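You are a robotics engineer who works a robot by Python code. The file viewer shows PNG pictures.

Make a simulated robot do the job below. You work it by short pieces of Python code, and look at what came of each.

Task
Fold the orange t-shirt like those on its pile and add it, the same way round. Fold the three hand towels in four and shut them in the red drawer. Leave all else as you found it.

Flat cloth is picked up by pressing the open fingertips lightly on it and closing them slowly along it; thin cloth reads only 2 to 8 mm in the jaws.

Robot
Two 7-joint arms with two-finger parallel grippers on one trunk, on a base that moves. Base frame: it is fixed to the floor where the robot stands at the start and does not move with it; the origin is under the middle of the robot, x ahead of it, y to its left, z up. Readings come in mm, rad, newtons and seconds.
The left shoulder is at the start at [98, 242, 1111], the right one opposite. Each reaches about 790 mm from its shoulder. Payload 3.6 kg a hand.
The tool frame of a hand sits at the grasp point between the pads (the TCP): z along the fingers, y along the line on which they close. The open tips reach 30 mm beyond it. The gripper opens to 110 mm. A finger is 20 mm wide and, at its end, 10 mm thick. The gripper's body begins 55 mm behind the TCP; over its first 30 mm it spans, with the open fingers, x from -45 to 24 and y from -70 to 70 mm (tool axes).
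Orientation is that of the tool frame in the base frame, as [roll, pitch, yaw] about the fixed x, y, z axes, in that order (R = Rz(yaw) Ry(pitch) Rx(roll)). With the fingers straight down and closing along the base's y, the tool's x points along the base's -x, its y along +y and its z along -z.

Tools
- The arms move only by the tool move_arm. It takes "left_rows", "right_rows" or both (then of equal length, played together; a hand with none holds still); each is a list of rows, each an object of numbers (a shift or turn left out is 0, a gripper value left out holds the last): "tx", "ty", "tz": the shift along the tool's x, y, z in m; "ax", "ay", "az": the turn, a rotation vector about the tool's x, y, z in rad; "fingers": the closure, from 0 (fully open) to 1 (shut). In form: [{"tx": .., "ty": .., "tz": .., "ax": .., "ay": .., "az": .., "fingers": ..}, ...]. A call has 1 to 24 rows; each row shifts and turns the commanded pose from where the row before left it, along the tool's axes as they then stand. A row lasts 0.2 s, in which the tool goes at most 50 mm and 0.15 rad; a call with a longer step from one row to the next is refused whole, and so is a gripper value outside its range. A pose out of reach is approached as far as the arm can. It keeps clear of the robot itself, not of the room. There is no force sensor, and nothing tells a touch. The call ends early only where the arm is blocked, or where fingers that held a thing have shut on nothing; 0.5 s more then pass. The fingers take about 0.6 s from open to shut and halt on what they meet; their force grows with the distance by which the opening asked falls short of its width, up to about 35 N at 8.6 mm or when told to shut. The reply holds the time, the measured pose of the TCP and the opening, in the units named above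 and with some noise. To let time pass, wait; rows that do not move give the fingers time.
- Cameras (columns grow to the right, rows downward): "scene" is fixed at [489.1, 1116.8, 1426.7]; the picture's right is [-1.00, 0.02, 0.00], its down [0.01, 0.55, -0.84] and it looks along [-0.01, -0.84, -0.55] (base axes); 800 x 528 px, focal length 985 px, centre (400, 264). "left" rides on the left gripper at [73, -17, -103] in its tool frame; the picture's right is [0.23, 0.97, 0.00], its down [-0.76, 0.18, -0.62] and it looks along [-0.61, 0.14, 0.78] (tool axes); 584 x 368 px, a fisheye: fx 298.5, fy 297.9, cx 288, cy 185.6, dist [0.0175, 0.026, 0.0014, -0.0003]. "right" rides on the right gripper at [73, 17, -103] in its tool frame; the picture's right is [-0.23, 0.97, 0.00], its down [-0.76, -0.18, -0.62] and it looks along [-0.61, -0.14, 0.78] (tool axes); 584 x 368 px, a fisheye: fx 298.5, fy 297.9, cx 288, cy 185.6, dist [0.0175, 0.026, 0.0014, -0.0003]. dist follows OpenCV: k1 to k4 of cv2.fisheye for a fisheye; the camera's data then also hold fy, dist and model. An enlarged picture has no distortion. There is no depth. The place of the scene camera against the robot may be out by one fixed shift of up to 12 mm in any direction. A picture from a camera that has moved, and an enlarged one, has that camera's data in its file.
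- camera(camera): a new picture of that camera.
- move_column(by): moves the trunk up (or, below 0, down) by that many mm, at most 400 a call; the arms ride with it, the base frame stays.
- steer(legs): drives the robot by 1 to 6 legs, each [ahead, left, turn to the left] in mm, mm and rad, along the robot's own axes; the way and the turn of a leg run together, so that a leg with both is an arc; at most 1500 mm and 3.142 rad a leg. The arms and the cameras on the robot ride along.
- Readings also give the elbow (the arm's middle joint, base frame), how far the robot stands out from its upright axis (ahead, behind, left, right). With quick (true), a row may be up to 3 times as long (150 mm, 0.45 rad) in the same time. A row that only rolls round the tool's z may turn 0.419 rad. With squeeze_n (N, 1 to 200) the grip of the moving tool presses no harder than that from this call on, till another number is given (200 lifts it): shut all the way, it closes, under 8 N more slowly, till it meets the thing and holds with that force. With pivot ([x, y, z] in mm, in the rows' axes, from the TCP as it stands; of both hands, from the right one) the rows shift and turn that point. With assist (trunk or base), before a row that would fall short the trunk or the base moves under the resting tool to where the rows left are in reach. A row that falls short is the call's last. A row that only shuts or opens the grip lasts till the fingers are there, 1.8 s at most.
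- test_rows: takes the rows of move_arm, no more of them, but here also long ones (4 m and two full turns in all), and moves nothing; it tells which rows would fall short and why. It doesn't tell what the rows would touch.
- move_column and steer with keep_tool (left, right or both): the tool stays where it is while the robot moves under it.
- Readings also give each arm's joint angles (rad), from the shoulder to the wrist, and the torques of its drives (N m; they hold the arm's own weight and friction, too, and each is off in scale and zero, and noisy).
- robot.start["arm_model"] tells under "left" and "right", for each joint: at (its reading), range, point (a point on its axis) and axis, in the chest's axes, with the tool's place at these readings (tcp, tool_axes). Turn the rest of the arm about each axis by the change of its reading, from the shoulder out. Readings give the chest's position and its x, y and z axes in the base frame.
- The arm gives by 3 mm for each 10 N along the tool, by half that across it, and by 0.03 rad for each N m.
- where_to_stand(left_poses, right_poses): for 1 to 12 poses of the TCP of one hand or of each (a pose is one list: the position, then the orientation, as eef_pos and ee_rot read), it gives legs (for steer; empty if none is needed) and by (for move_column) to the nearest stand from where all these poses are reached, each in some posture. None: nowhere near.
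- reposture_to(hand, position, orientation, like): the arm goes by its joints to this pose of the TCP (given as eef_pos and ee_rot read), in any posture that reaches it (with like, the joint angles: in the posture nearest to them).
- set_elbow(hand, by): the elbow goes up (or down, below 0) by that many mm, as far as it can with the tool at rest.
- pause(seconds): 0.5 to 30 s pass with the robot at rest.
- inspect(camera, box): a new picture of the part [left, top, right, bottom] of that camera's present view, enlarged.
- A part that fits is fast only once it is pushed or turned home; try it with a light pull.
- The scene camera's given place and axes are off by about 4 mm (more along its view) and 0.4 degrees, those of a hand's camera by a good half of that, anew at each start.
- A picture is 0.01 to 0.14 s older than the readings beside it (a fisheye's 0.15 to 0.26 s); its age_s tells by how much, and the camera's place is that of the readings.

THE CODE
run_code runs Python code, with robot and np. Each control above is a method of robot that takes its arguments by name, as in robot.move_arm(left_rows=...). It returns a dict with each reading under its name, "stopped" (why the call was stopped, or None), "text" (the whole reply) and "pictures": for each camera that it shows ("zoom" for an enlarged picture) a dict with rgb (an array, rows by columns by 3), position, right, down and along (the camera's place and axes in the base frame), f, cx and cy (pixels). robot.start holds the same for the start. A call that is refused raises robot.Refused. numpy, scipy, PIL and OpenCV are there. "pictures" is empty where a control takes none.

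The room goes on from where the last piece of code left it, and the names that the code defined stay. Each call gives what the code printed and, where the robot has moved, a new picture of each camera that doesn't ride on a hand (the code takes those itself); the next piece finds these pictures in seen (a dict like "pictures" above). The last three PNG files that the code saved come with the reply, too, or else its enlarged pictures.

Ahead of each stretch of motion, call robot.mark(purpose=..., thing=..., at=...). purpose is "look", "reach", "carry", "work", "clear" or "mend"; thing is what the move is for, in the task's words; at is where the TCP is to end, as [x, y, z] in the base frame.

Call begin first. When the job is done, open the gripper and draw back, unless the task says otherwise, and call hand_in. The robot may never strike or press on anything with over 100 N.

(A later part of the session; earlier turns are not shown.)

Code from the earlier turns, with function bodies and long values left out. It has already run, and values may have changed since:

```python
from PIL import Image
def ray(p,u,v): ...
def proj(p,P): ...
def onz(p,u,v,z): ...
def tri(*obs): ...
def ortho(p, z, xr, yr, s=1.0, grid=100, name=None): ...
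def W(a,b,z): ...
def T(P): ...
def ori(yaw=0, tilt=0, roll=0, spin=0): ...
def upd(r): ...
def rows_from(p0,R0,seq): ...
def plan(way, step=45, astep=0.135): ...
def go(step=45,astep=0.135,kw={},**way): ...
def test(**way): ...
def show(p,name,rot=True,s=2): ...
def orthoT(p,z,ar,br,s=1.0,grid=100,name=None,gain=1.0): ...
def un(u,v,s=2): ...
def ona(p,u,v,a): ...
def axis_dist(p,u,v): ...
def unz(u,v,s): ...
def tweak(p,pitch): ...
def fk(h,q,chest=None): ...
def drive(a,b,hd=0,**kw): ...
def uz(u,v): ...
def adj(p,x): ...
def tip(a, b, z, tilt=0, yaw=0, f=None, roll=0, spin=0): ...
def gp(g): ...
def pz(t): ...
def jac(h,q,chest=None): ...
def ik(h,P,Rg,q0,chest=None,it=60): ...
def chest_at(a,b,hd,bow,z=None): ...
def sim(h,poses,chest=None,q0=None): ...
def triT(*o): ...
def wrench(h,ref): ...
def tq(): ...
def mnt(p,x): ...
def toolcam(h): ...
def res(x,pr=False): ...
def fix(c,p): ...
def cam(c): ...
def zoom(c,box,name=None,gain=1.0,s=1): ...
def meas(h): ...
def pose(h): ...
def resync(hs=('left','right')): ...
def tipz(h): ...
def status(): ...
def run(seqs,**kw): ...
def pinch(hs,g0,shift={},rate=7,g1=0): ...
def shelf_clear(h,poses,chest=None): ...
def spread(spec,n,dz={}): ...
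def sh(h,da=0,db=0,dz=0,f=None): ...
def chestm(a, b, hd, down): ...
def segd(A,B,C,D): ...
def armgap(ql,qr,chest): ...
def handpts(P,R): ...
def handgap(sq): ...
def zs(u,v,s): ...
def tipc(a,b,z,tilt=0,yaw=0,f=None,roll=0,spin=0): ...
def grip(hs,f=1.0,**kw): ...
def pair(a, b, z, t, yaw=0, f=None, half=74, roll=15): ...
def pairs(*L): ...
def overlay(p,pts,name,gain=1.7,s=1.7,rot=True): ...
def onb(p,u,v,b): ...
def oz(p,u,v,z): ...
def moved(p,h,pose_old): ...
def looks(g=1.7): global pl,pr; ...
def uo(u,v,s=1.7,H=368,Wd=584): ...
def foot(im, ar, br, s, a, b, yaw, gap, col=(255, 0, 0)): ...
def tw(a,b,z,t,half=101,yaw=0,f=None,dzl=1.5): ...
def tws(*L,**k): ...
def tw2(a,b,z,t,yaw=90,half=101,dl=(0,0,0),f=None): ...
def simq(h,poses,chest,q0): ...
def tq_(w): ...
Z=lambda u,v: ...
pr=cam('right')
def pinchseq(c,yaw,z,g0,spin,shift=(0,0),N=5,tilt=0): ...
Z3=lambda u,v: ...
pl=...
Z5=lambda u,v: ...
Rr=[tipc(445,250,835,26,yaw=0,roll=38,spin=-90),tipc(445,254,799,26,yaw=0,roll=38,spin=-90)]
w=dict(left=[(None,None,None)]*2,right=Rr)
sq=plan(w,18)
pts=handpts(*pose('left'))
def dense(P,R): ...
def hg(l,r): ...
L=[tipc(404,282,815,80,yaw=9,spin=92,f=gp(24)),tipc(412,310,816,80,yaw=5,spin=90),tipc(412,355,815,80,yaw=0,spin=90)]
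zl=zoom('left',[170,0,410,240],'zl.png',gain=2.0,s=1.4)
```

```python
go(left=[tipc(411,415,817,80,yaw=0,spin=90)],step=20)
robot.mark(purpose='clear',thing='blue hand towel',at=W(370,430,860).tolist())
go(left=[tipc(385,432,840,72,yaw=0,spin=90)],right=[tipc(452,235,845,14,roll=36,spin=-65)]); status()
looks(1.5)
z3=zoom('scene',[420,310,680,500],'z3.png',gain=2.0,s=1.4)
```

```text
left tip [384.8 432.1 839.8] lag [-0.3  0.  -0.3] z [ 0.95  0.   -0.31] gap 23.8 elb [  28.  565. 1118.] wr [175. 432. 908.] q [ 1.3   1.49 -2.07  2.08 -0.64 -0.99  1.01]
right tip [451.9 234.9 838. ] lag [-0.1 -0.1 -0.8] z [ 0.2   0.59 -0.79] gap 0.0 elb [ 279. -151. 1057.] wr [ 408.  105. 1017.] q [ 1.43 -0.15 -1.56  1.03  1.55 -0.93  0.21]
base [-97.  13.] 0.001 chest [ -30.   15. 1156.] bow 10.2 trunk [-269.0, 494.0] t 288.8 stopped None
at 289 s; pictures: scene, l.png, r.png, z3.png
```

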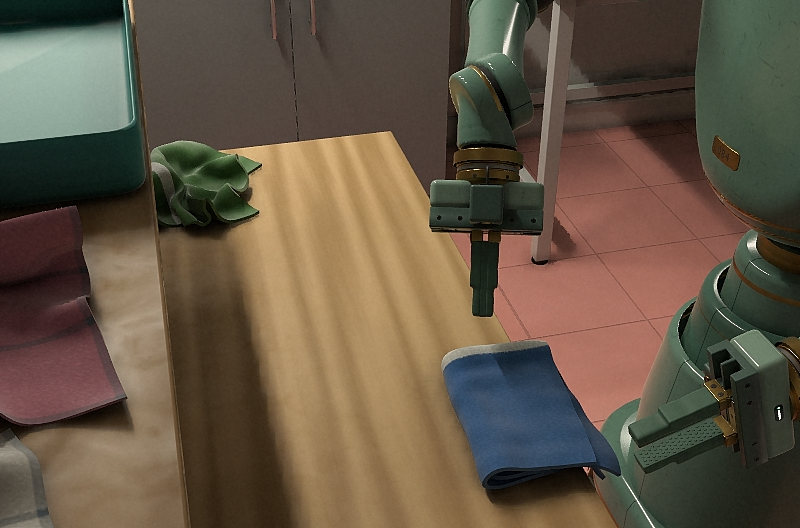

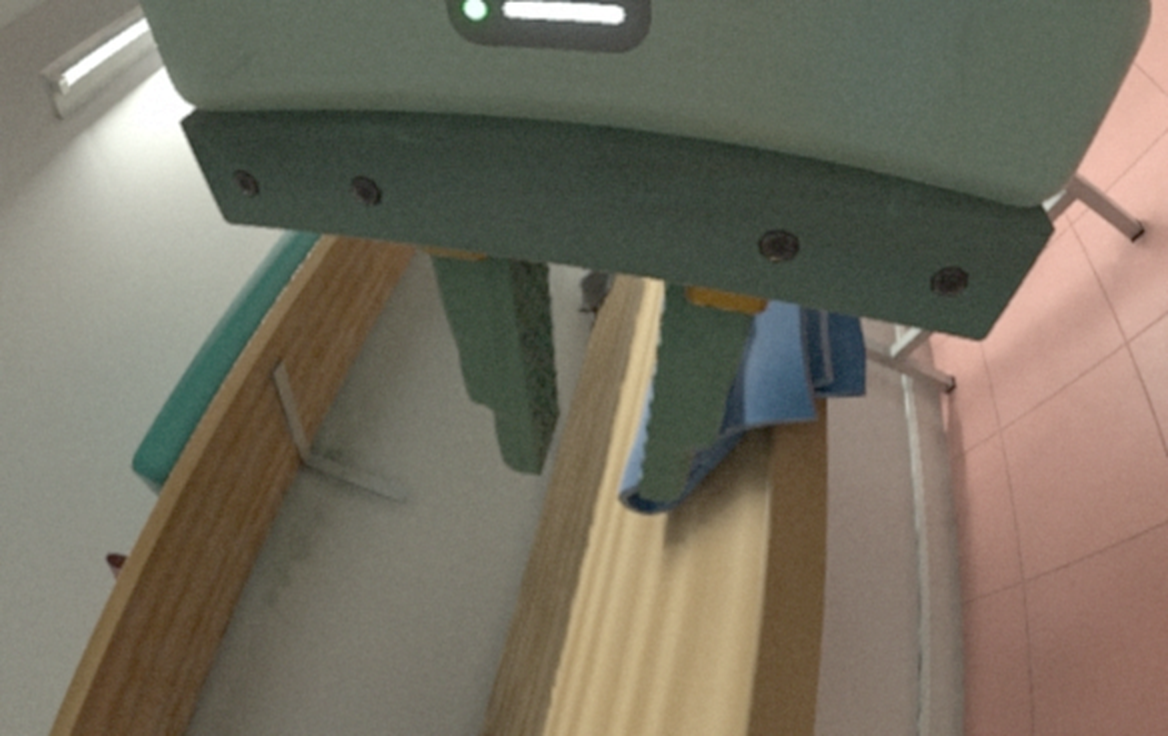

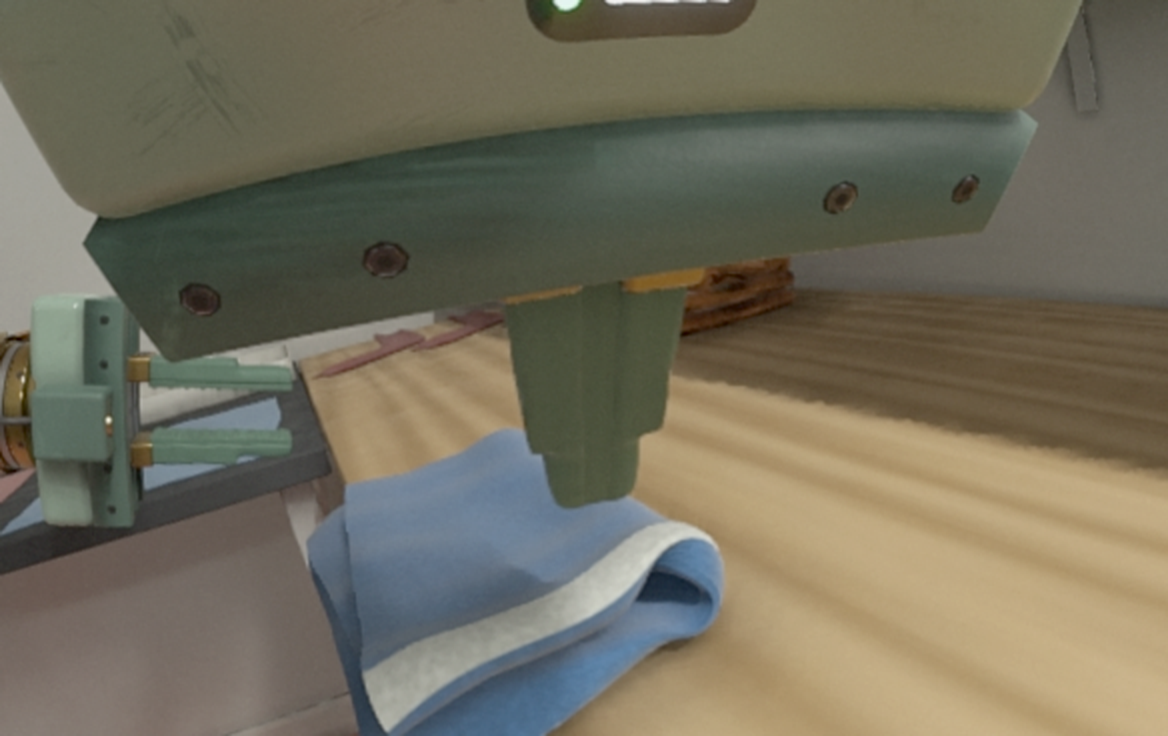

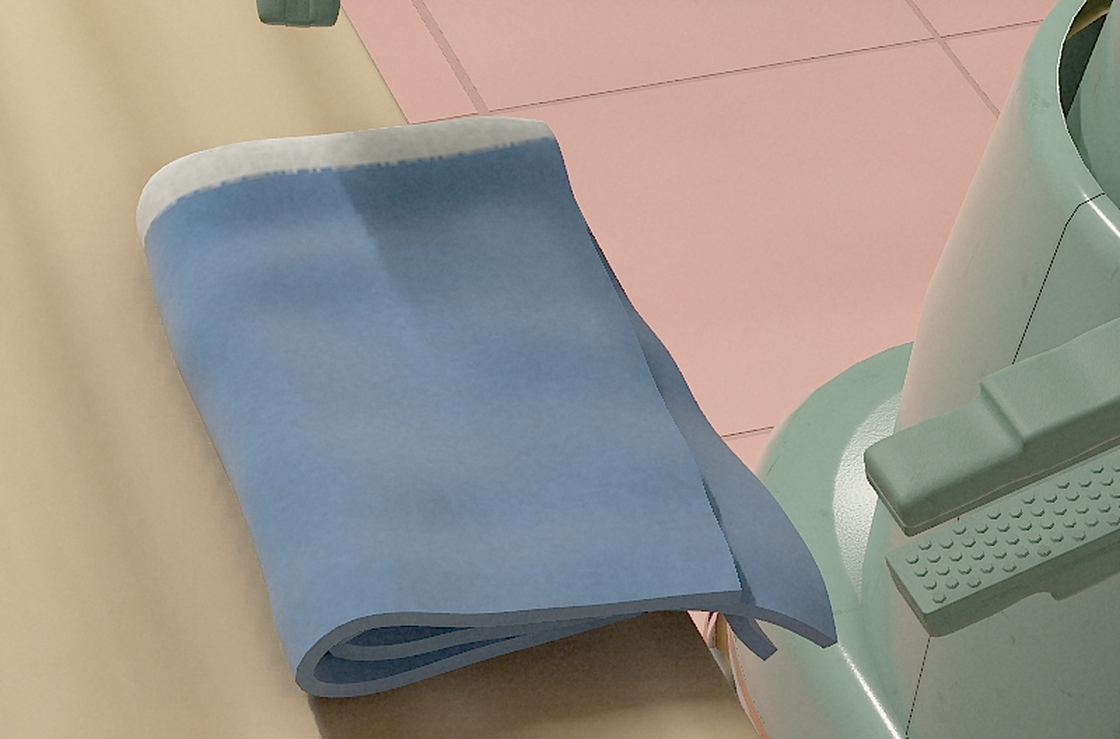

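```python
robot.mark(purpose='reach',thing='green hand towel',at=W(640,-138,840).tolist())
L=[tipc(385,330,885,45,spin=90,f=gp(36)),tipc(395,62,880,0,roll=-7,spin=90)]
Rr=[tipc(425,110,875,8,roll=22,spin=-75,f=gp(36)),tipc(385,-75,880,0,roll=7,spin=-90)]
w=dict(left=L,right=Rr); t=tq_(w); print(t,min(handgap(plan(w))))
ql=sim('left',L); qr=sim('right',Rr); print(armgap(ql,qr,None))
if 'every row' in t:
    go(**w); drive(130,-180,0); resync(); status(); looks(1.4); ps=cam('scene')
    ar=(570,720)
    a=orthoT(pl,781,ar,(-200,-70),s=4,grid=20,gain=1.3); b=orthoT(pr,781,ar,(-330,-200),s=4,grid=20,gain=1.3)
    Image.fromarray(np.hstack([a,b])).save('o.png')
```

```text
every row is in reach 69
left [364. 330. 906.] err 0 worst 0 q [ 1.62  1.37 -1.9   2.39  0.72 -1.2   0.18] elb [  75.  557. 1132.] wr [ 229.  330. 1041.] d 276.0
left [395.  66. 910.] err 0 worst 0 q [ 1.77  0.4  -1.77  1.69  2.04 -1.5   0.14] elb [ 287.  352. 1152.] wr [ 395.   89. 1098.] d 443.0
right [421.  99. 903.] err 0 worst 0 q [ 1.6   0.15 -1.62  1.46  1.75 -1.27  0.36] elb [ 300. -244. 1106.] wr [ 397.   28. 1077.] d 486.0
right [385. -79. 910.] err 0 worst 0 q [ 1.72  0.55 -1.7   1.81  2.01 -1.57  0.15] elb [ 271. -365. 1140.] wr [ 385. -102. 1098.] d 418.0
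[[191, 190], [190, 159]]
left tip [ 621.8 -134.8  879. ] lag [0. 0. 0.] z [ 0.   -0.12 -0.99] gap 35.8 elb [ 514.  154. 1158.] wr [ 621. -109. 1099.] q [ 1.78  0.39 -1.79  1.69  2.04 -1.48  0.14]
right tip [ 612.3 -271.4  878.8] lag [0. 0. 0.] z [ 0.    0.12 -0.99] gap 36.0 elb [ 498. -562. 1140.] wr [ 611. -299. 1098.] q [ 1.71  0.55 -1.7   1.81  2.   -1.57  0.15]
base [ 135. -185.] 0.003 chest [ 197. -183. 1157.] bow 10.1 trunk [-270.0, 493.0] t 295.2 stopped None
at 295 s; pictures: scene, l.png, r.png, o.png
```

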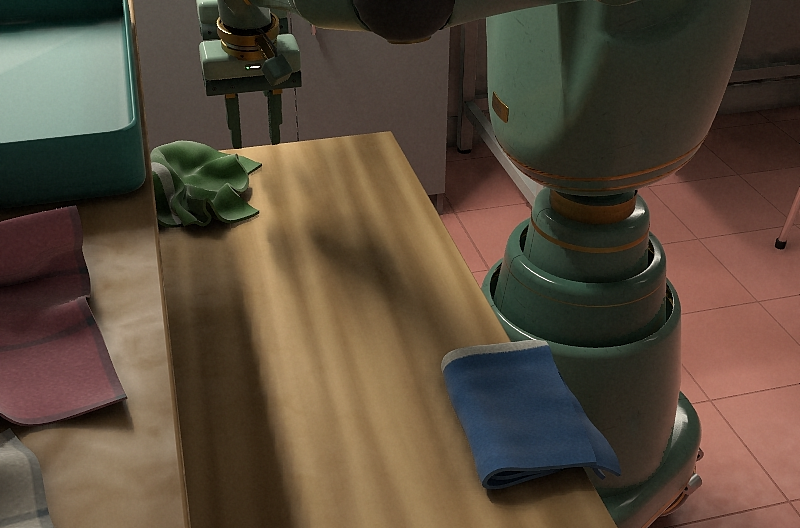

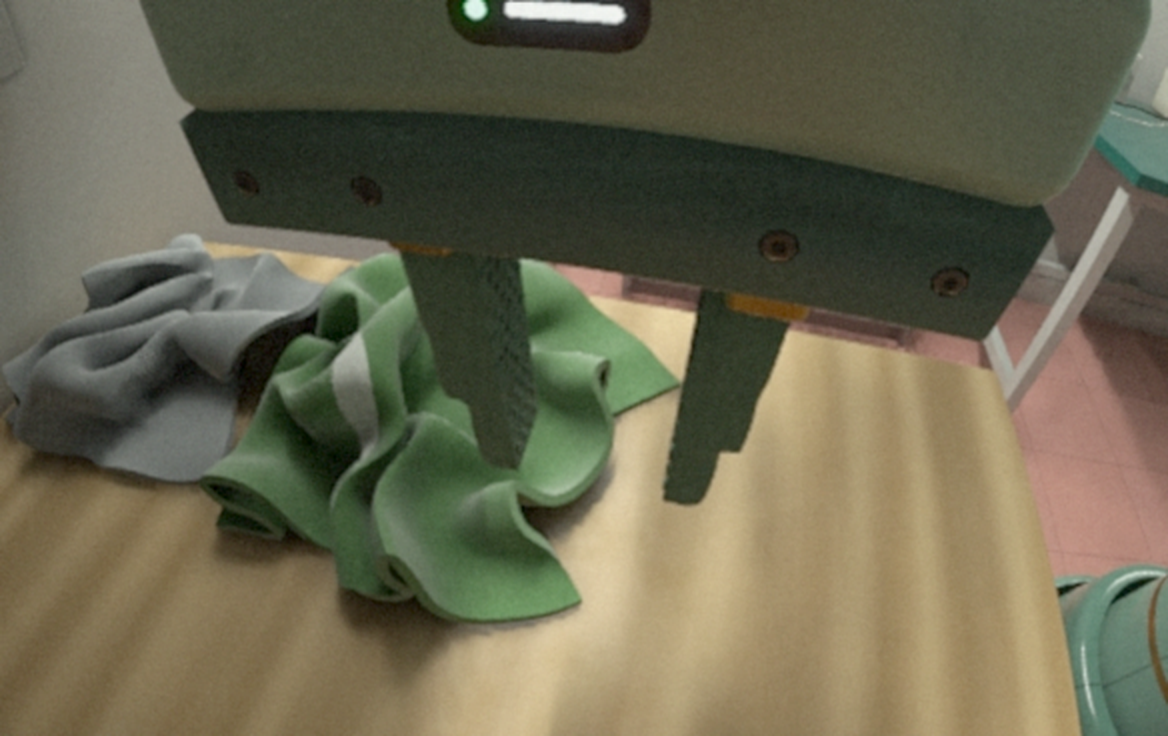

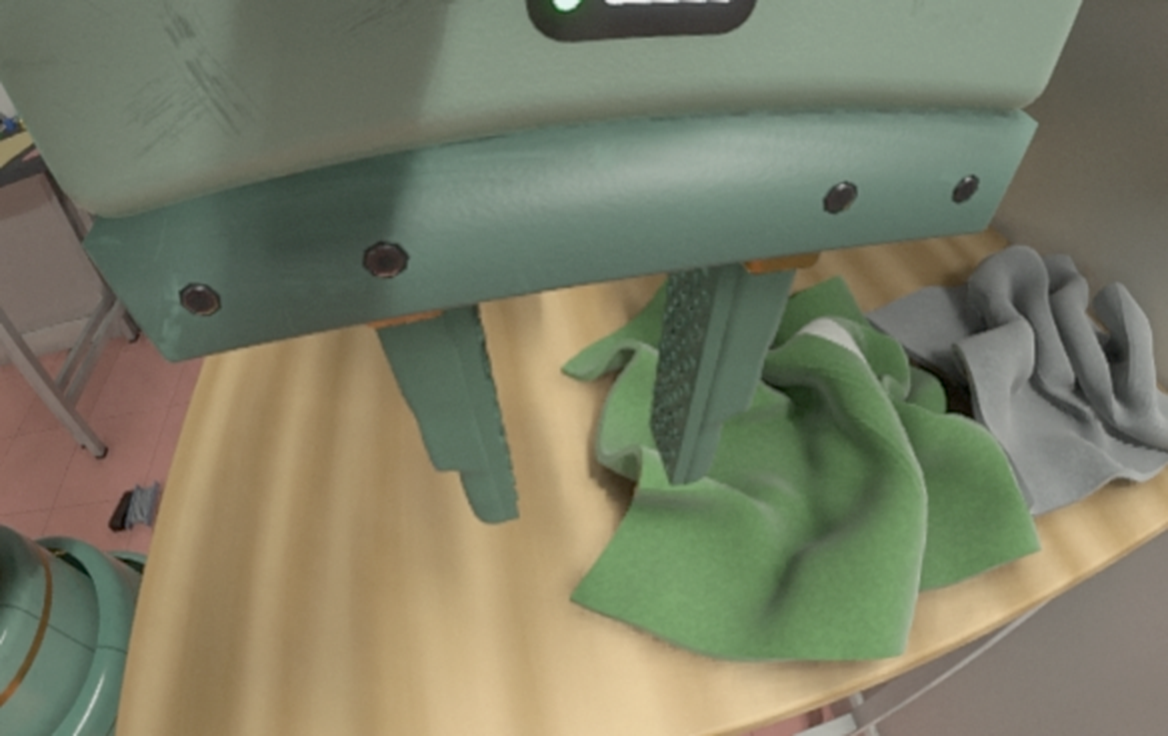

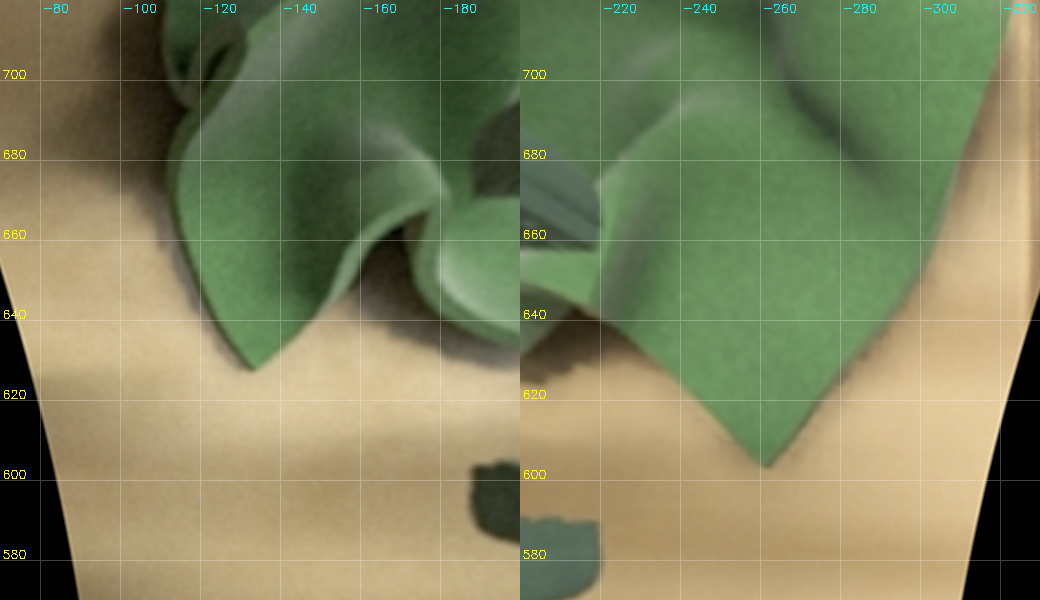

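```python
def pinch2(spec,g0,N=5):
    # spec: {hand:(a,b,z,dict(ori),(da,db))}
    sq={}
    for h,(a,b,z,k,d) in spec.items():
        sq[h]=[tipc(a+d[0]*j/N,b+d[1]*j/N,z,f=gp(g0*(1-j/N)),**k) for j in range(1,N+1)]
    ok=run(sq); grip(list(spec)); return ok
kl=dict(yaw=2,roll=-5,spin=90); kr=dict(yaw=0,roll=5,spin=-90)
L=[tipc(650,-131,815,f=gp(32),**kl),tipc(655,-131,796,**kl),tipc(655,-131,780.5,**kl)]
Rr=[tipc(629,-263,815,f=gp(32),**kr),tipc(631,-262,794,**kr),tipc(631,-262,778.5,**kr)]
w=dict(left=L,right=Rr); t=tq_(w); print(t,handgap(plan(w)))
if 'every row' in t:
    go(**w,step=[40,20,9]); status()
    zl=zoom('left',[190,40,390,200],'zl.png',gain=1.5,s=1.2)
    zr=zoom('right',[190,30,390,190],'zr.png',gain=1.4,s=1.2)
```

```text
every row is in reach [63, 59, 59, 59]
left tip [ 655.1 -131.4  782.6] lag [ 0.1 -0.3  3. ] z [ 0.   -0.09 -1.  ] gap 31.9 elb [ 515.  125. 1095.] wr [ 653. -112. 1004.] q [ 1.58  0.3  -1.82  1.41  1.88 -1.39 -0.01]
right tip [ 630.6 -262.4  779.8] lag [-0.4 -0.5  2.2] z [ 0.    0.09 -1.  ] gap 31.9 elb [ 503. -529. 1080.] wr [ 630. -281. 1001.] q [ 1.51  0.44 -1.74  1.58  1.8  -1.46  0.03]
base [ 135. -185.] 0.003 chest [ 196. -183. 1158.] bow 10.1 trunk [-270.0, 493.0] t 296.8 stopped None
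at 297 s; pictures: scene, zl.png, zr.png
```

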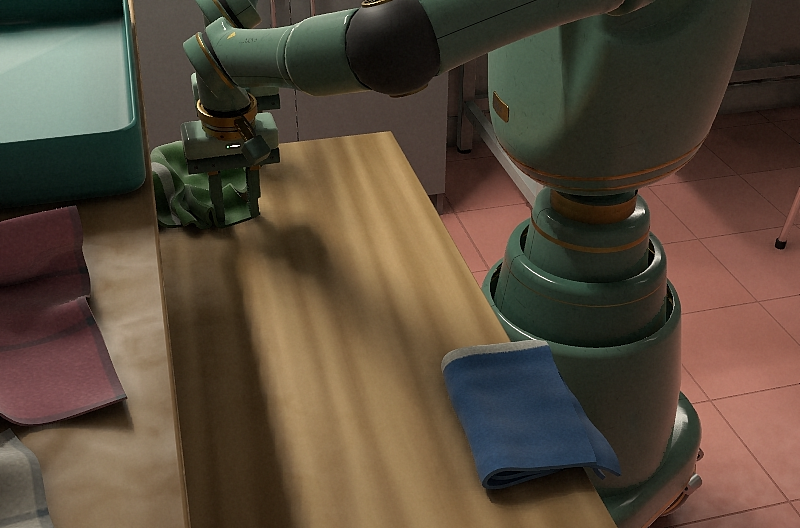

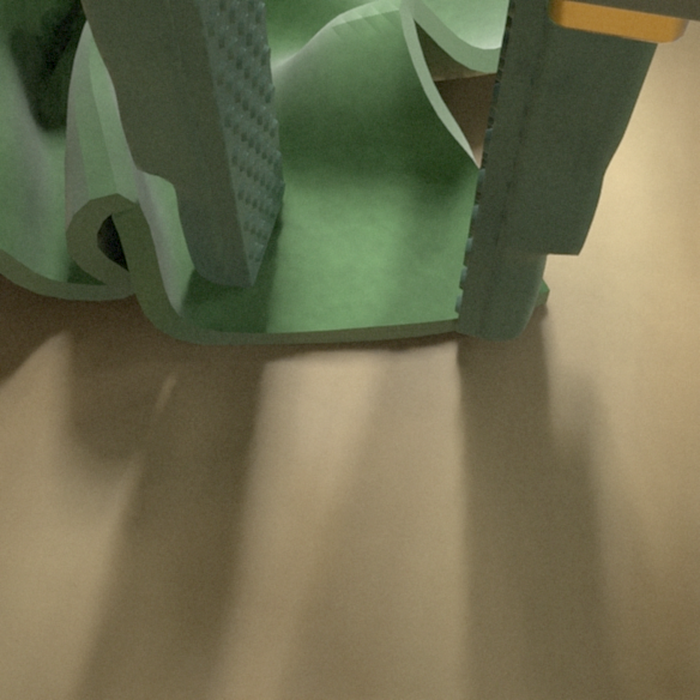

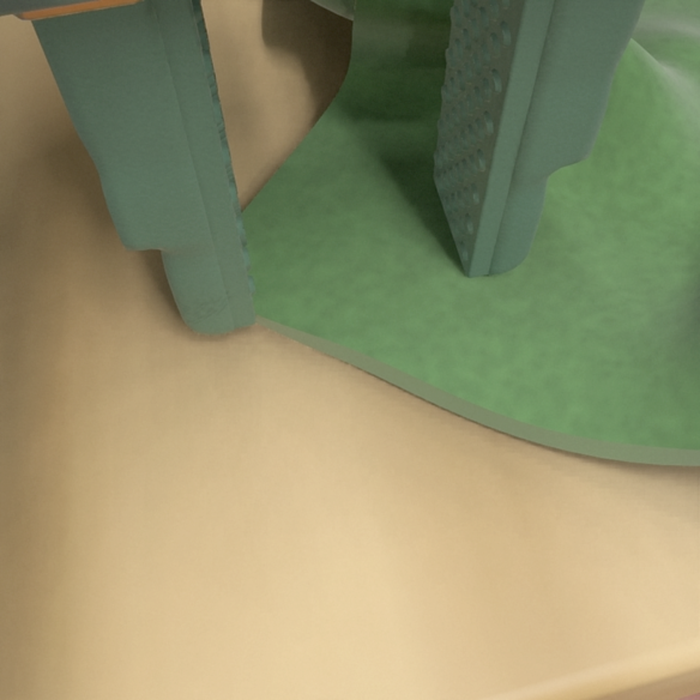

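```python
pinch2({'left':(655,-131,781,kl,(-7,0)),'right':(631,-262,778.3,kr,(-7,0))},32); status()
zl=zoom('left',[200,50,380,190],'zl.png',gain=1.5,s=1.2)
zr=zoom('right',[200,40,380,180],'zr.png',gain=1.4,s=1.2)
```

```text
left tip [ 649.  -131.2  783. ] lag [ 0.9 -0.2  2.9] z [ 0.01 -0.09 -1.  ] gap 0.0 elb [ 515.  128. 1096.] wr [ 647. -112. 1003.] q [ 1.58  0.31 -1.82  1.44  1.87 -1.38  0.02]
right tip [ 625.6 -262.3  779.9] lag [ 1.5 -0.5  2.5] z [ 0.    0.09 -1.  ] gap 4.1 elb [ 503. -532. 1080.] wr [ 624. -283. 1001.] q [ 1.51  0.45 -1.74  1.61  1.79 -1.45  0.05]
base [ 135. -185.] 0.003 chest [ 197. -183. 1157.] bow 10.1 trunk [-270.0, 493.0] t 298.5 stopped None
at 299 s; pictures: scene, zl.png, zr.png
```

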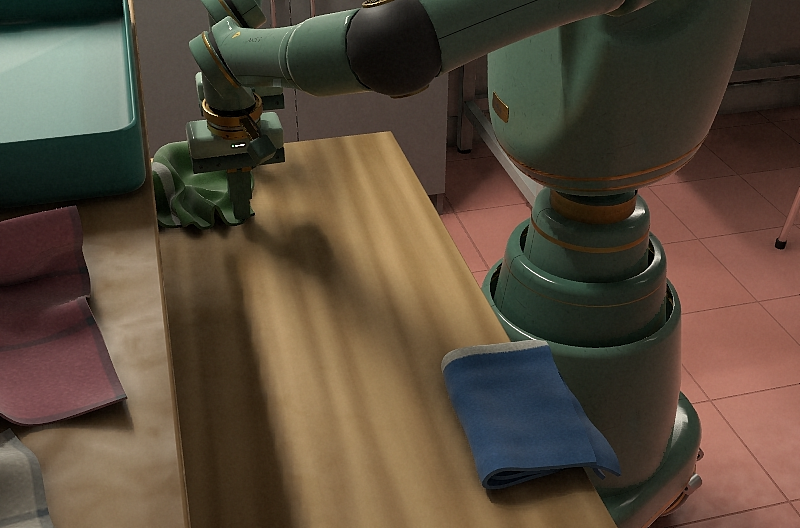

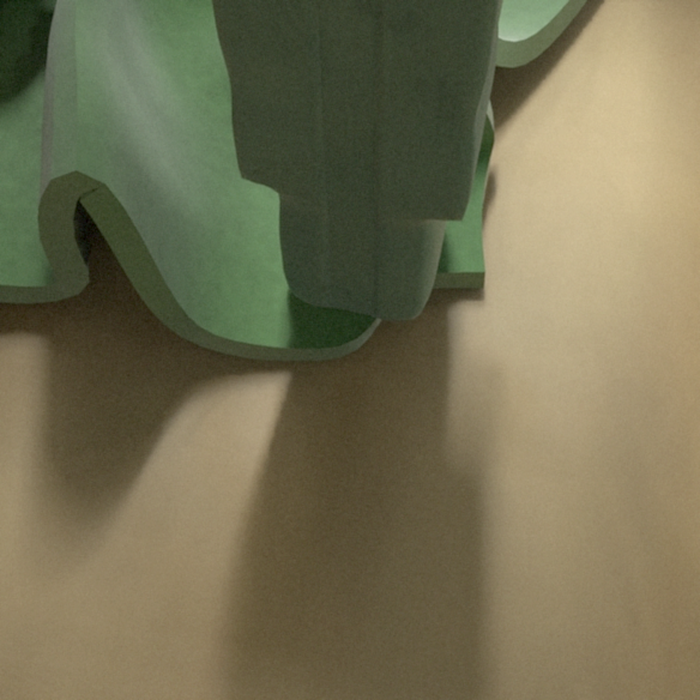

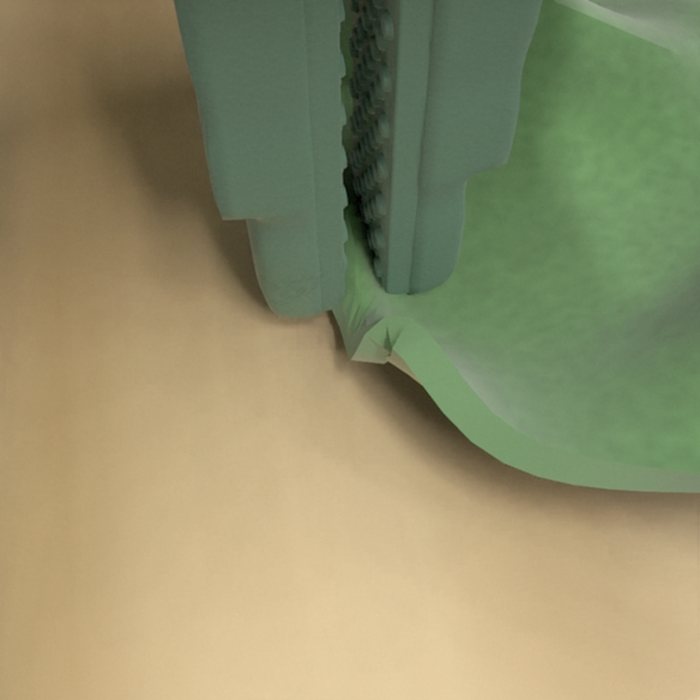

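```python
robot.mark(purpose='mend',thing='green hand towel',at=W(632,-80,781).tolist())
go(left=[tipc(628,-78,781,yaw=-25,roll=0,spin=90)],step=16)
go(left=[tipc(640,-84,797,yaw=-28,spin=90,f=gp(36))]); status()
pl=cam('left')
zl=zoom('left',[170,20,410,220],'zl.png',gain=1.5,s=1.2)
ar=(570,720)
a=orthoT(pl,781,ar,(-170,-30),s=4,grid=20,gain=1.3); foot(a,ar,(-170,-30),4,640,-84,-28,36); Image.fromarray(a).save('o.png')
z2=zoom('scene',[160,150,340,270],'z2.png',gain=1.5,s=1.3)
```

```text
left tip [640.2 -84.3 797. ] lag [ 0.2 -0.4  0. ] z [-0.  0. -1.] gap 36.0 elb [ 508.  159. 1105.] wr [ 640.  -84. 1018.] q [ 1.61  0.41 -1.81  1.56  1.88 -1.52 -0.44]
right tip [ 625.6 -262.3  779.9] lag [ 1.5 -0.5  2.5] z [ 0.    0.09 -1.  ] gap 4.1 elb [ 503. -532. 1080.] wr [ 624. -283. 1000.] q [ 1.51  0.45 -1.74  1.61  1.79 -1.45  0.05]
base [ 135. -185.] 0.003 chest [ 197. -183. 1157.] bow 10.1 trunk [-270.0, 493.0] t 300.6 stopped None
at 301 s; pictures: scene, zl.png, o.png, z2.png
```

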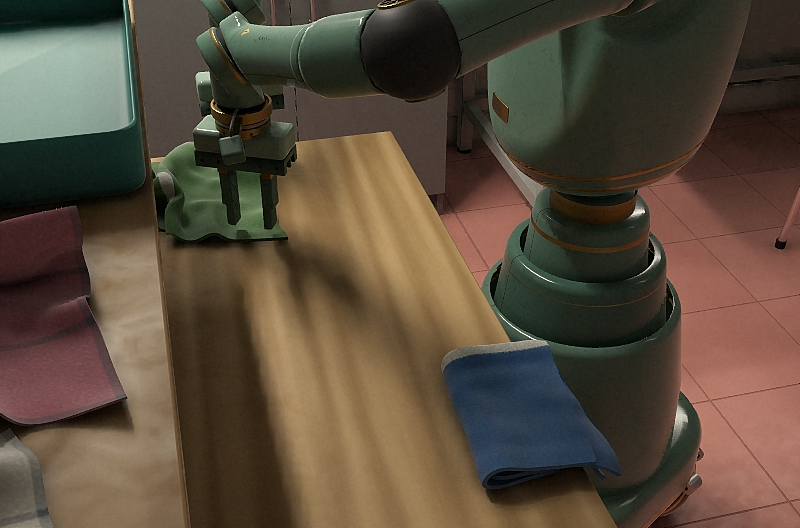

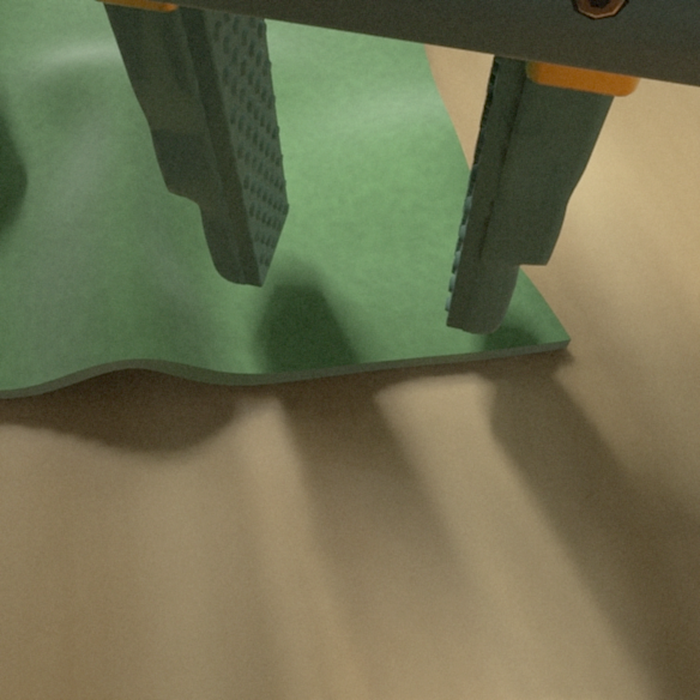

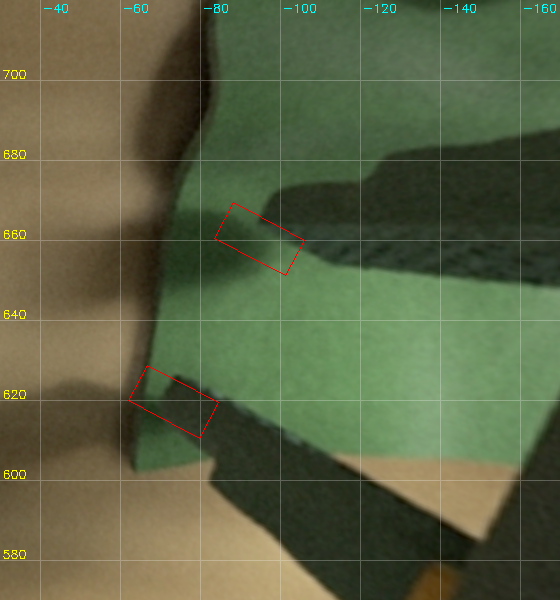

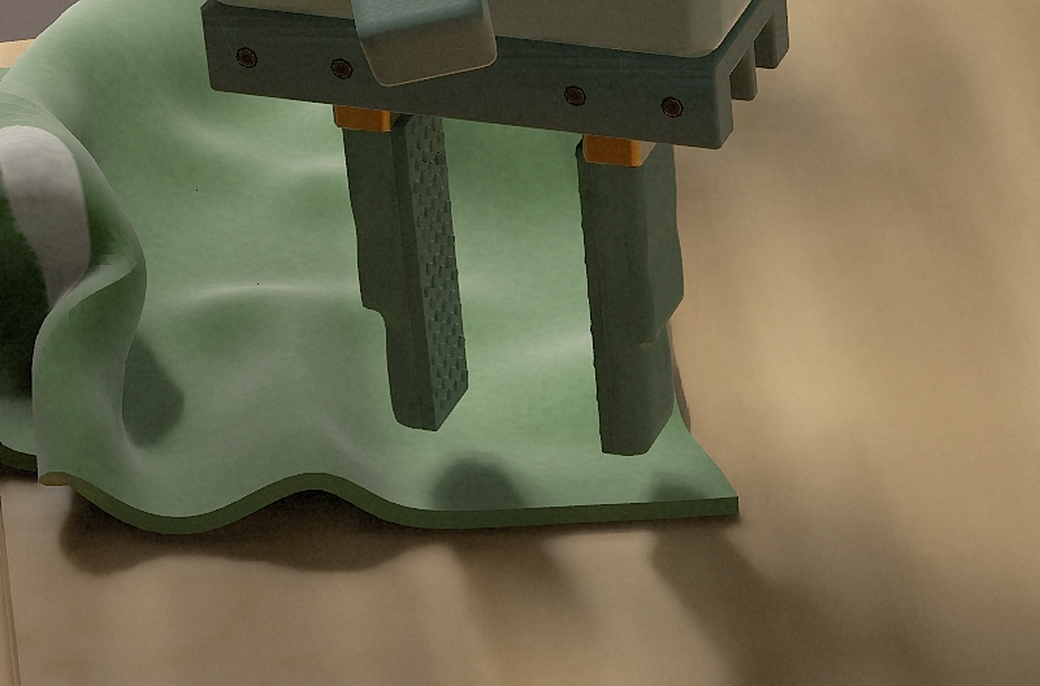

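```python
kl=dict(yaw=-44,spin=90)
robot.mark(purpose='reach',thing='green hand towel',at=W(624,-85,780).tolist())
go(left=[tipc(624,-85,791,f=gp(35),**kl),tipc(624,-85,779.5,**kl)],step=[20,8])
pinch2({'left':(624,-85,779.5,kl,(-5,5))},35); status()
zl=zoom('left',[200,50,380,190],'zl.png',gain=1.5,s=1.2)
```

```text
left tip [619.7 -81.5 783.5] lag [ 0.5 -1.5  4. ] z [ 0.01 -0.   -1.  ] gap 0.0 elb [ 503.  168. 1097.] wr [ 618.  -82. 1004.] q [ 1.57  0.44 -1.82  1.63  1.81 -1.49 -0.67]
right tip [ 624.6 -262.   780.1] lag [ 0.5 -0.1  2.7] z [ 0.    0.09 -1.  ] gap 4.1 elb [ 501. -532. 1081.] wr [ 624. -283. 1000.] q [ 1.51  0.45 -1.74  1.61  1.79 -1.45  0.05]
base [ 135. -185.] 0.003 chest [ 196. -183. 1158.] bow 10.0 trunk [-270.0, 493.0] t 304.0 stopped None
at 304 s; pictures: scene, zl.png
```

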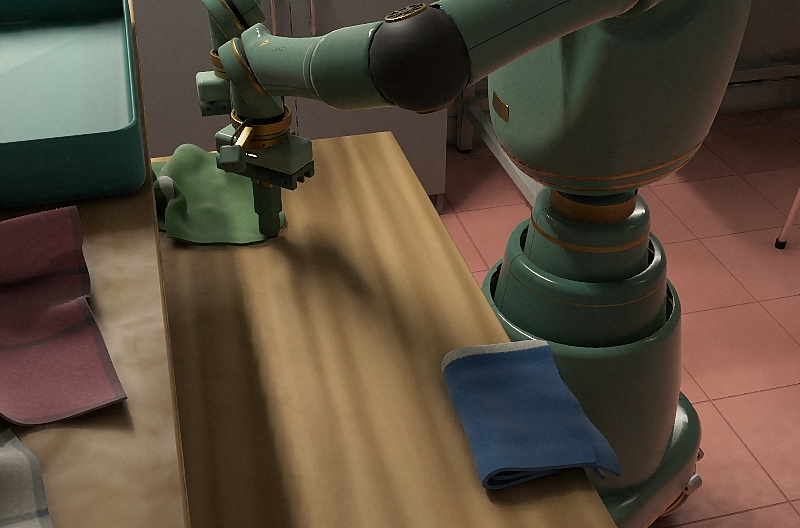

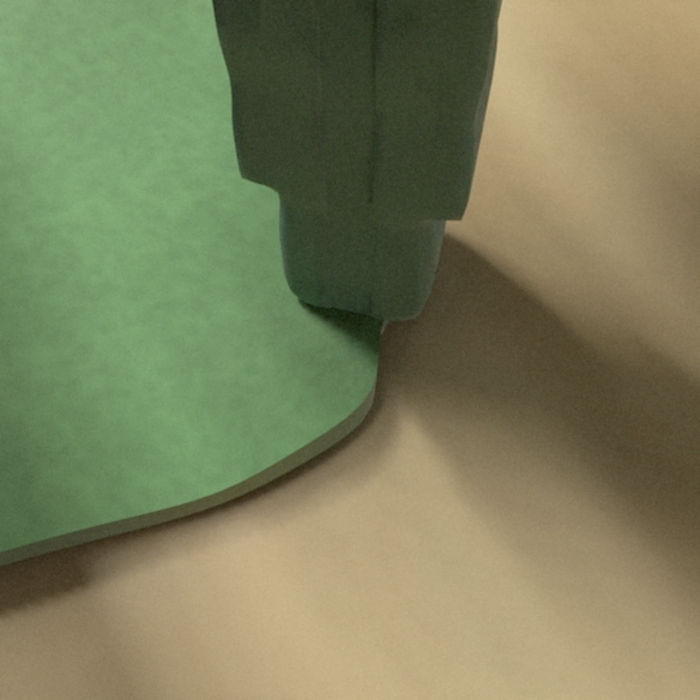

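```python
robot.mark(purpose='mend',thing='green hand towel',at=W(626,-88,800).tolist())
go(left=[tipc(621,-83,794,yaw=-40,spin=90),tipc(628,-88,803,yaw=-15,spin=90,f=gp(44))]); status()
pl=cam('left')
zl=zoom('left',[170,20,410,220],'zl.png',gain=1.5,s=1.2)
ar=(570,720)
a=orthoT(pl,781,ar,(-170,-30),s=4,grid=20,gain=1.3); Image.fromarray(a).save('o.png')
z2=zoom('scene',[160,150,340,270],'z2.png',gain=1.5,s=1.3)
```

```text
left tip [627.4 -88.1 802.8] lag [-0.6 -0.2 -0.2] z [ 0.  0. -1.] gap 43.7 elb [ 509.  159. 1116.] wr [ 626.  -89. 1023.] q [ 1.64  0.41 -1.85  1.61  1.89 -1.49 -0.17]
right tip [ 624.6 -262.   780.1] lag [ 0.5 -0.1  2.7] z [ 0.    0.09 -1.  ] gap 4.1 elb [ 501. -532. 1081.] wr [ 624. -283. 1000.] q [ 1.51  0.45 -1.74  1.61  1.79 -1.45  0.05]
base [ 135. -185.] 0.003 chest [ 196. -182. 1158.] bow 10.1 trunk [-270.0, 493.0] t 305.4 stopped None
at 305 s; pictures: scene, zl.png, o.png, z2.png
```

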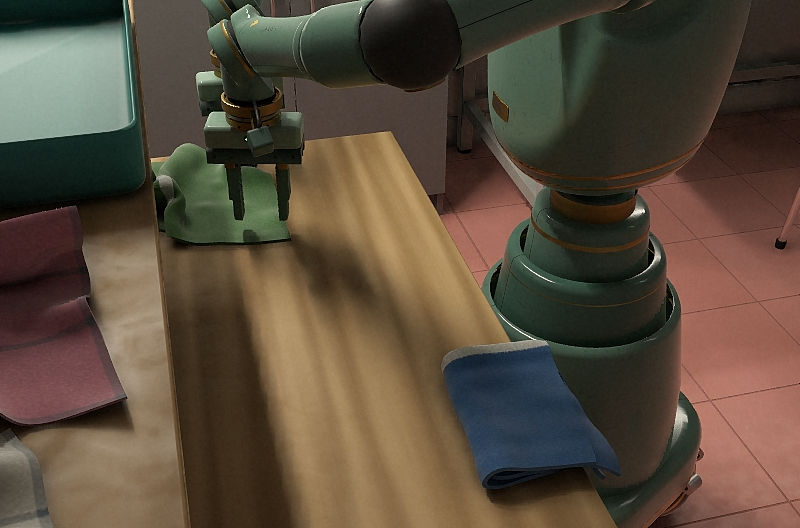

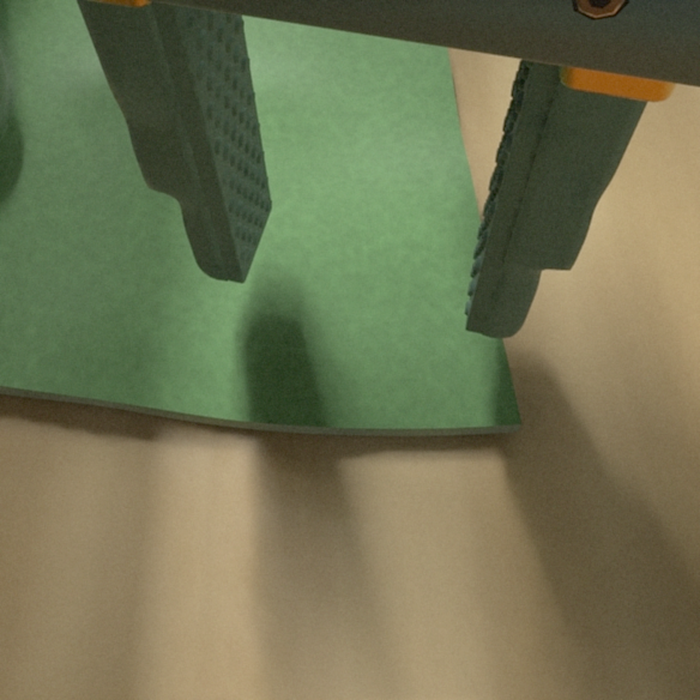

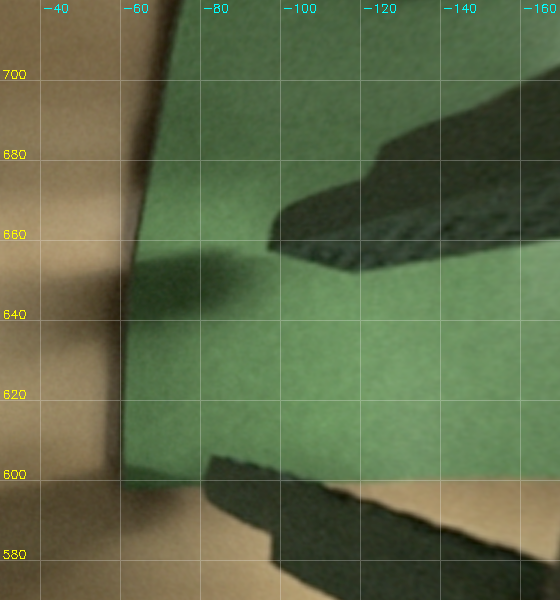

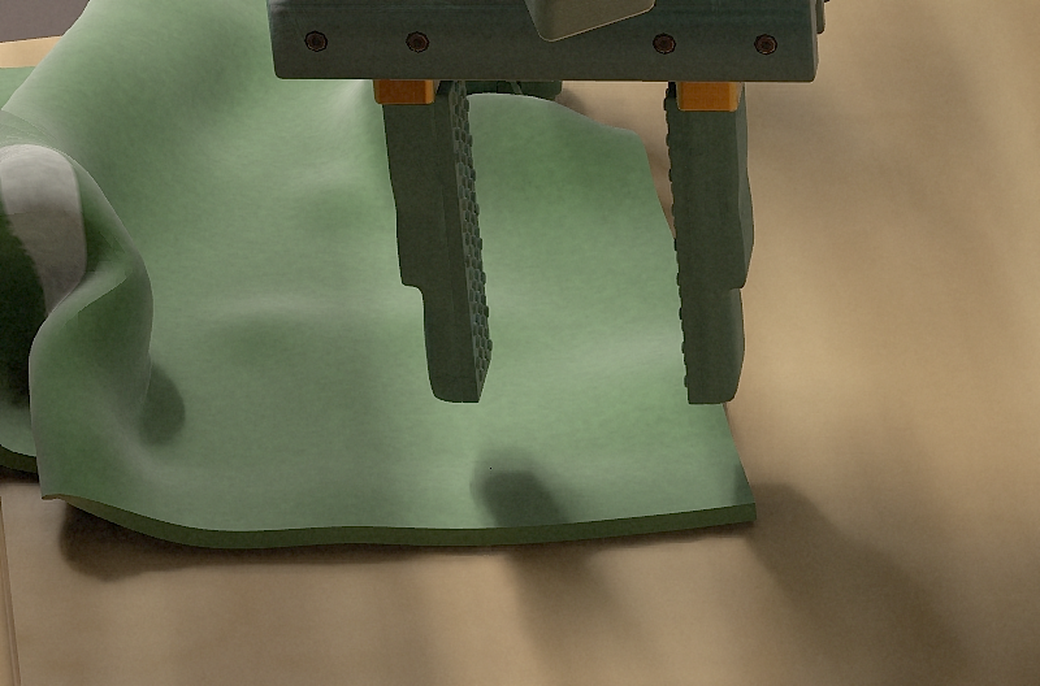

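```python
kl=dict(yaw=90,spin=90)
L=[tipc(607,-90,797,f=gp(44),**kl),tipc(607,-90,780.5,**kl)]
print(tq_(dict(left=L)),[hg(x,pose('right')) for x in plan(dict(left=L))['left']])
go(left=L,step=[30,9],astep=0.14); status()
pinch2({'left':(607,-90,780.5,kl,(0,-14))},44,N=6); status()
z2=zoom('scene',[160,150,340,270],'z2.png',gain=1.5,s=1.3)
zl=zoom('left',[200,50,380,190],'zl.png',gain=1.5,s=1.2)
```

```text
every row is in reach [86, 94, 85, 78, 71, 66, 62, 58, 57, 57, 57, 61, 63, 68, 67]
left tip [606.5 -90.4 782.9] lag [-0.5 -0.3  2.4] z [-0. -0. -1.] gap 43.6 elb [ 515.  148. 1141.] wr [ 606.  -90. 1004.] q [ 1.76  0.36 -2.07  1.68  1.87 -1.26  1.67]
right tip [ 624.6 -262.   780.1] lag [ 0.5 -0.1  2.7] z [ 0.    0.09 -1.  ] gap 4.1 elb [ 503. -532. 1080.] wr [ 624. -283. 1000.] q [ 1.51  0.45 -1.74  1.61  1.79 -1.45  0.06]
base [ 135. -185.] 0.003 chest [ 196. -182. 1157.] bow 10.1 trunk [-270.0, 493.0] t 308.9 stopped None
left tip [ 606.6 -103.5  782.8] lag [-0.6  0.4  2.3] z [ 0.  0. -1.] gap 4.5 elb [ 518.  136. 1140.] wr [ 605. -103. 1004.] q [ 1.75  0.32 -2.07  1.66  1.88 -1.26  1.7 ]
right tip [ 624.6 -262.   780.1] lag [ 0.5 -0.1  2.7] z [ 0.    0.09 -1.  ] gap 4.1 elb [ 502. -533. 1080.] wr [ 623. -282. 1001.] q [ 1.51  0.45 -1.74  1.62  1.79 -1.45  0.06]
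base [ 135. -185.] 0.003 chest [ 196. -182. 1156.] bow 10.1 trunk [-270.0, 493.0] t 310.7 stopped None
at 311 s; pictures: scene, z2.png, zl.png
```

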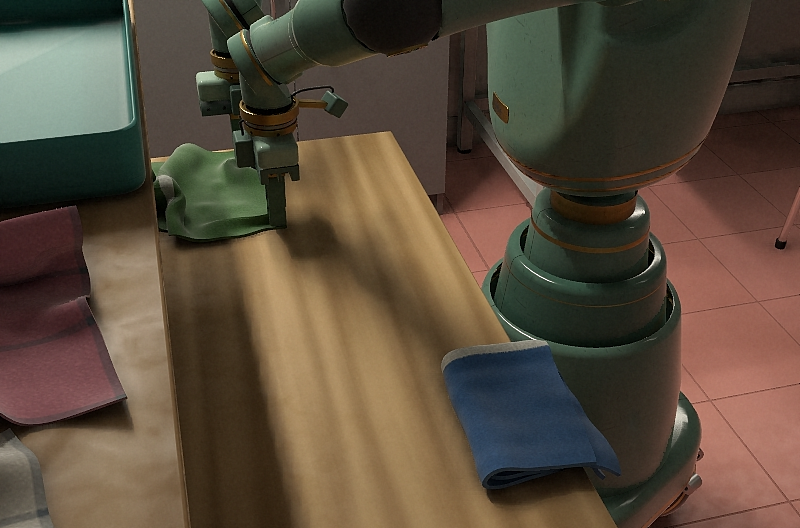

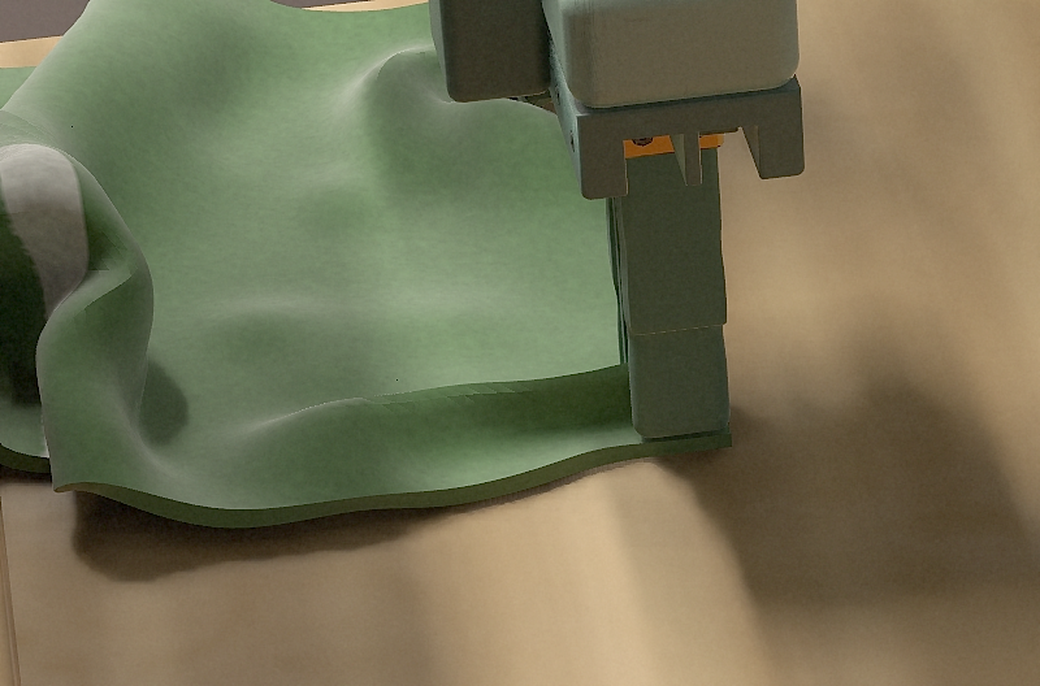

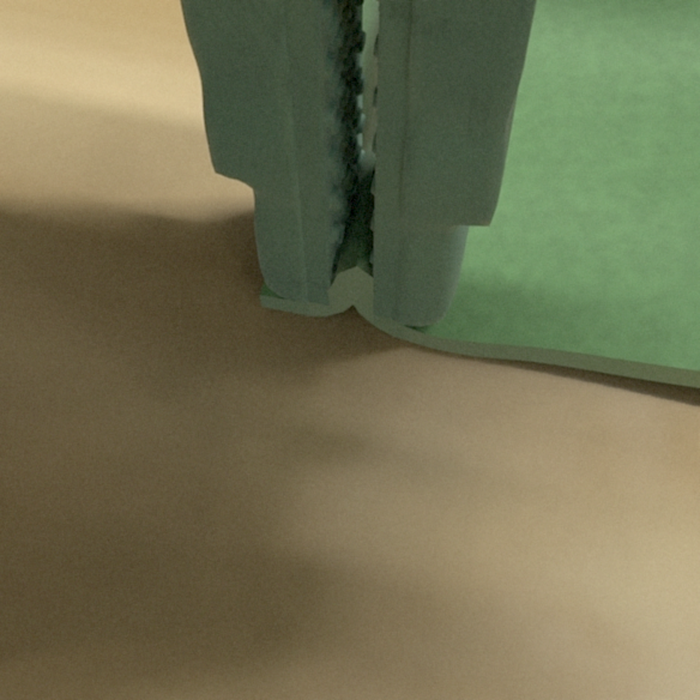

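```python
def tg(a,b,z,t,psi=-90,half=83,dl=(0,0,0),tl=None,f=None):
    c,s=np.cos(np.radians(psi)),np.sin(np.radians(psi))
    l=tipc(a-half*s+dl[0],b+half*c+dl[1],z+dl[2],0,yaw=90+psi,roll=t if tl is None else tl,spin=90,f=f)
    r=tipc(a+half*s,b-half*c,z,-t,yaw=psi,spin=-90,f=f)
    return l,r
def WW(path): return dict(left=[p[0] for p in path],right=[p[1] for p in path])
lift=[tg(600,-180,830,0,5,81,dl=(0,0,4)),tg(560,-175,930,5,-15,82,dl=(0,0,10)),tg(555,-170,1040,18,-45,83,dl=(0,0,12))]
print(tq_(WW(lift))); sq=plan(WW(lift)); print(handgap(sq),shelf_clear('left',sq['left']))
qs=[]
for i,h in enumerate(('left','right')): qs.append(sim(h,[p[i] for p in lift]))
fold=[tg(483,170,1125,55,dl=(0,0,15)),tg(483,85,1080,41,dl=(0,0,15)),tg(483,5,1030,28,dl=(0,5,13)),tg(483,-40,965,18,dl=(0,8,10)),tg(483,-60,900,12,dl=(0,10,8)),tg(483,30,855,10,dl=(0,12,5)),tg(483,90,798,10,dl=(0,14,2))]
for base in [(30,10,-14),(10,30,-14),(30,-20,-14),(20,0,-5),(0,20,-22)]:
  for dn in (270,330):
    ch=chestm(*base,dn)
    print(base,dn,[simq(h,[p[i] for p in fold],ch,qs[i]) for i,h in enumerate(('left','right'))])
```

```text
left hand would fall short: row 3 (row 3: joint 5 at its end (1 is at the shoulder); short by 9.0 mm and 0.052 rad; the last pose is in reach with the trunk moved by -50.
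[59, 53, 52, 53, 56, 53, 52, 52, 55, 59] (92, 16)
left [593. -99. 864.] err 0 worst 0 q [ 1.88  0.37 -2.06  1.78  1.97 -1.32  1.83] elb [ 513.  149. 1179.] wr [ 593.  -99. 1054.] d 423.0
left [584. -96. 970.] err 0 worst 0 q [ 2.06  0.41 -1.94  1.81  2.35 -1.58  1.49] elb [ 499.  160. 1235.] wr [ 600. -101. 1159.] d 418.0
left [ 620. -118. 1081.] err 16 worst 16 q [ 2.03  0.2  -1.63  1.33  2.86 -2.44  1.3 ] elb [ 514.   96. 1237.] wr [ 663. -151. 1263.] d 508.0
right [ 607. -261.  860.] err 0 worst 0 q [ 1.65  0.43 -1.77  1.72  1.92 -1.61  0.15] elb [ 511. -525. 1117.] wr [ 607. -261. 1050.] d 436.0
right [ 541. -255.  960.] err 0 worst 0 q [ 1.91  0.48 -1.77  1.98  2.25 -1.66  0.66] elb [ 505. -540. 1196.] wr [ 557. -259. 1149.] d 379.0
right [ 503. -235. 1069.] err 0 worst 0 q [ 2.16  0.54 -1.71  2.01  2.63 -1.56  1.06] elb [ 478. -558. 1262.] wr [ 544. -277. 1249.] d 372.0
(30, 10, -14) 270 [(76, 450, 516, 9), (0, 375, 479, 9)]
(30, 10, -14) 330 [(49, 488, 541, 9), (0, 385, 513, 9)]
(10, 30, -14) 270 [(73, 475, 544, 9), (0, 387, 482, 9)]
(10, 30, -14) 330 [(48, 511, 568, 9), (0, 388, 517, 9)]
(30, -20, -14) 270 [(71, 440, 498, 9), (0, 383, 498, 9)]
(30, -20, -14) 330 [(43, 474, 523, 9), (0, 384, 531, 9)]
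(20, 0, -5) 270 [(66, 493, 557, 9), (0, 349, 460, 9)]
(20, 0, -5) 330 [(34, 519, 580, 9), (0, 372, 497, 9)]
(0, 20, -22) 270 [(70, 448, 510, 9), (0, 388, 523, 9)]
(0, 20, -22) 330 [(50, 481, 536, 9), (1, 389, 555, 9)]
at 311 s; pictures: scene
```

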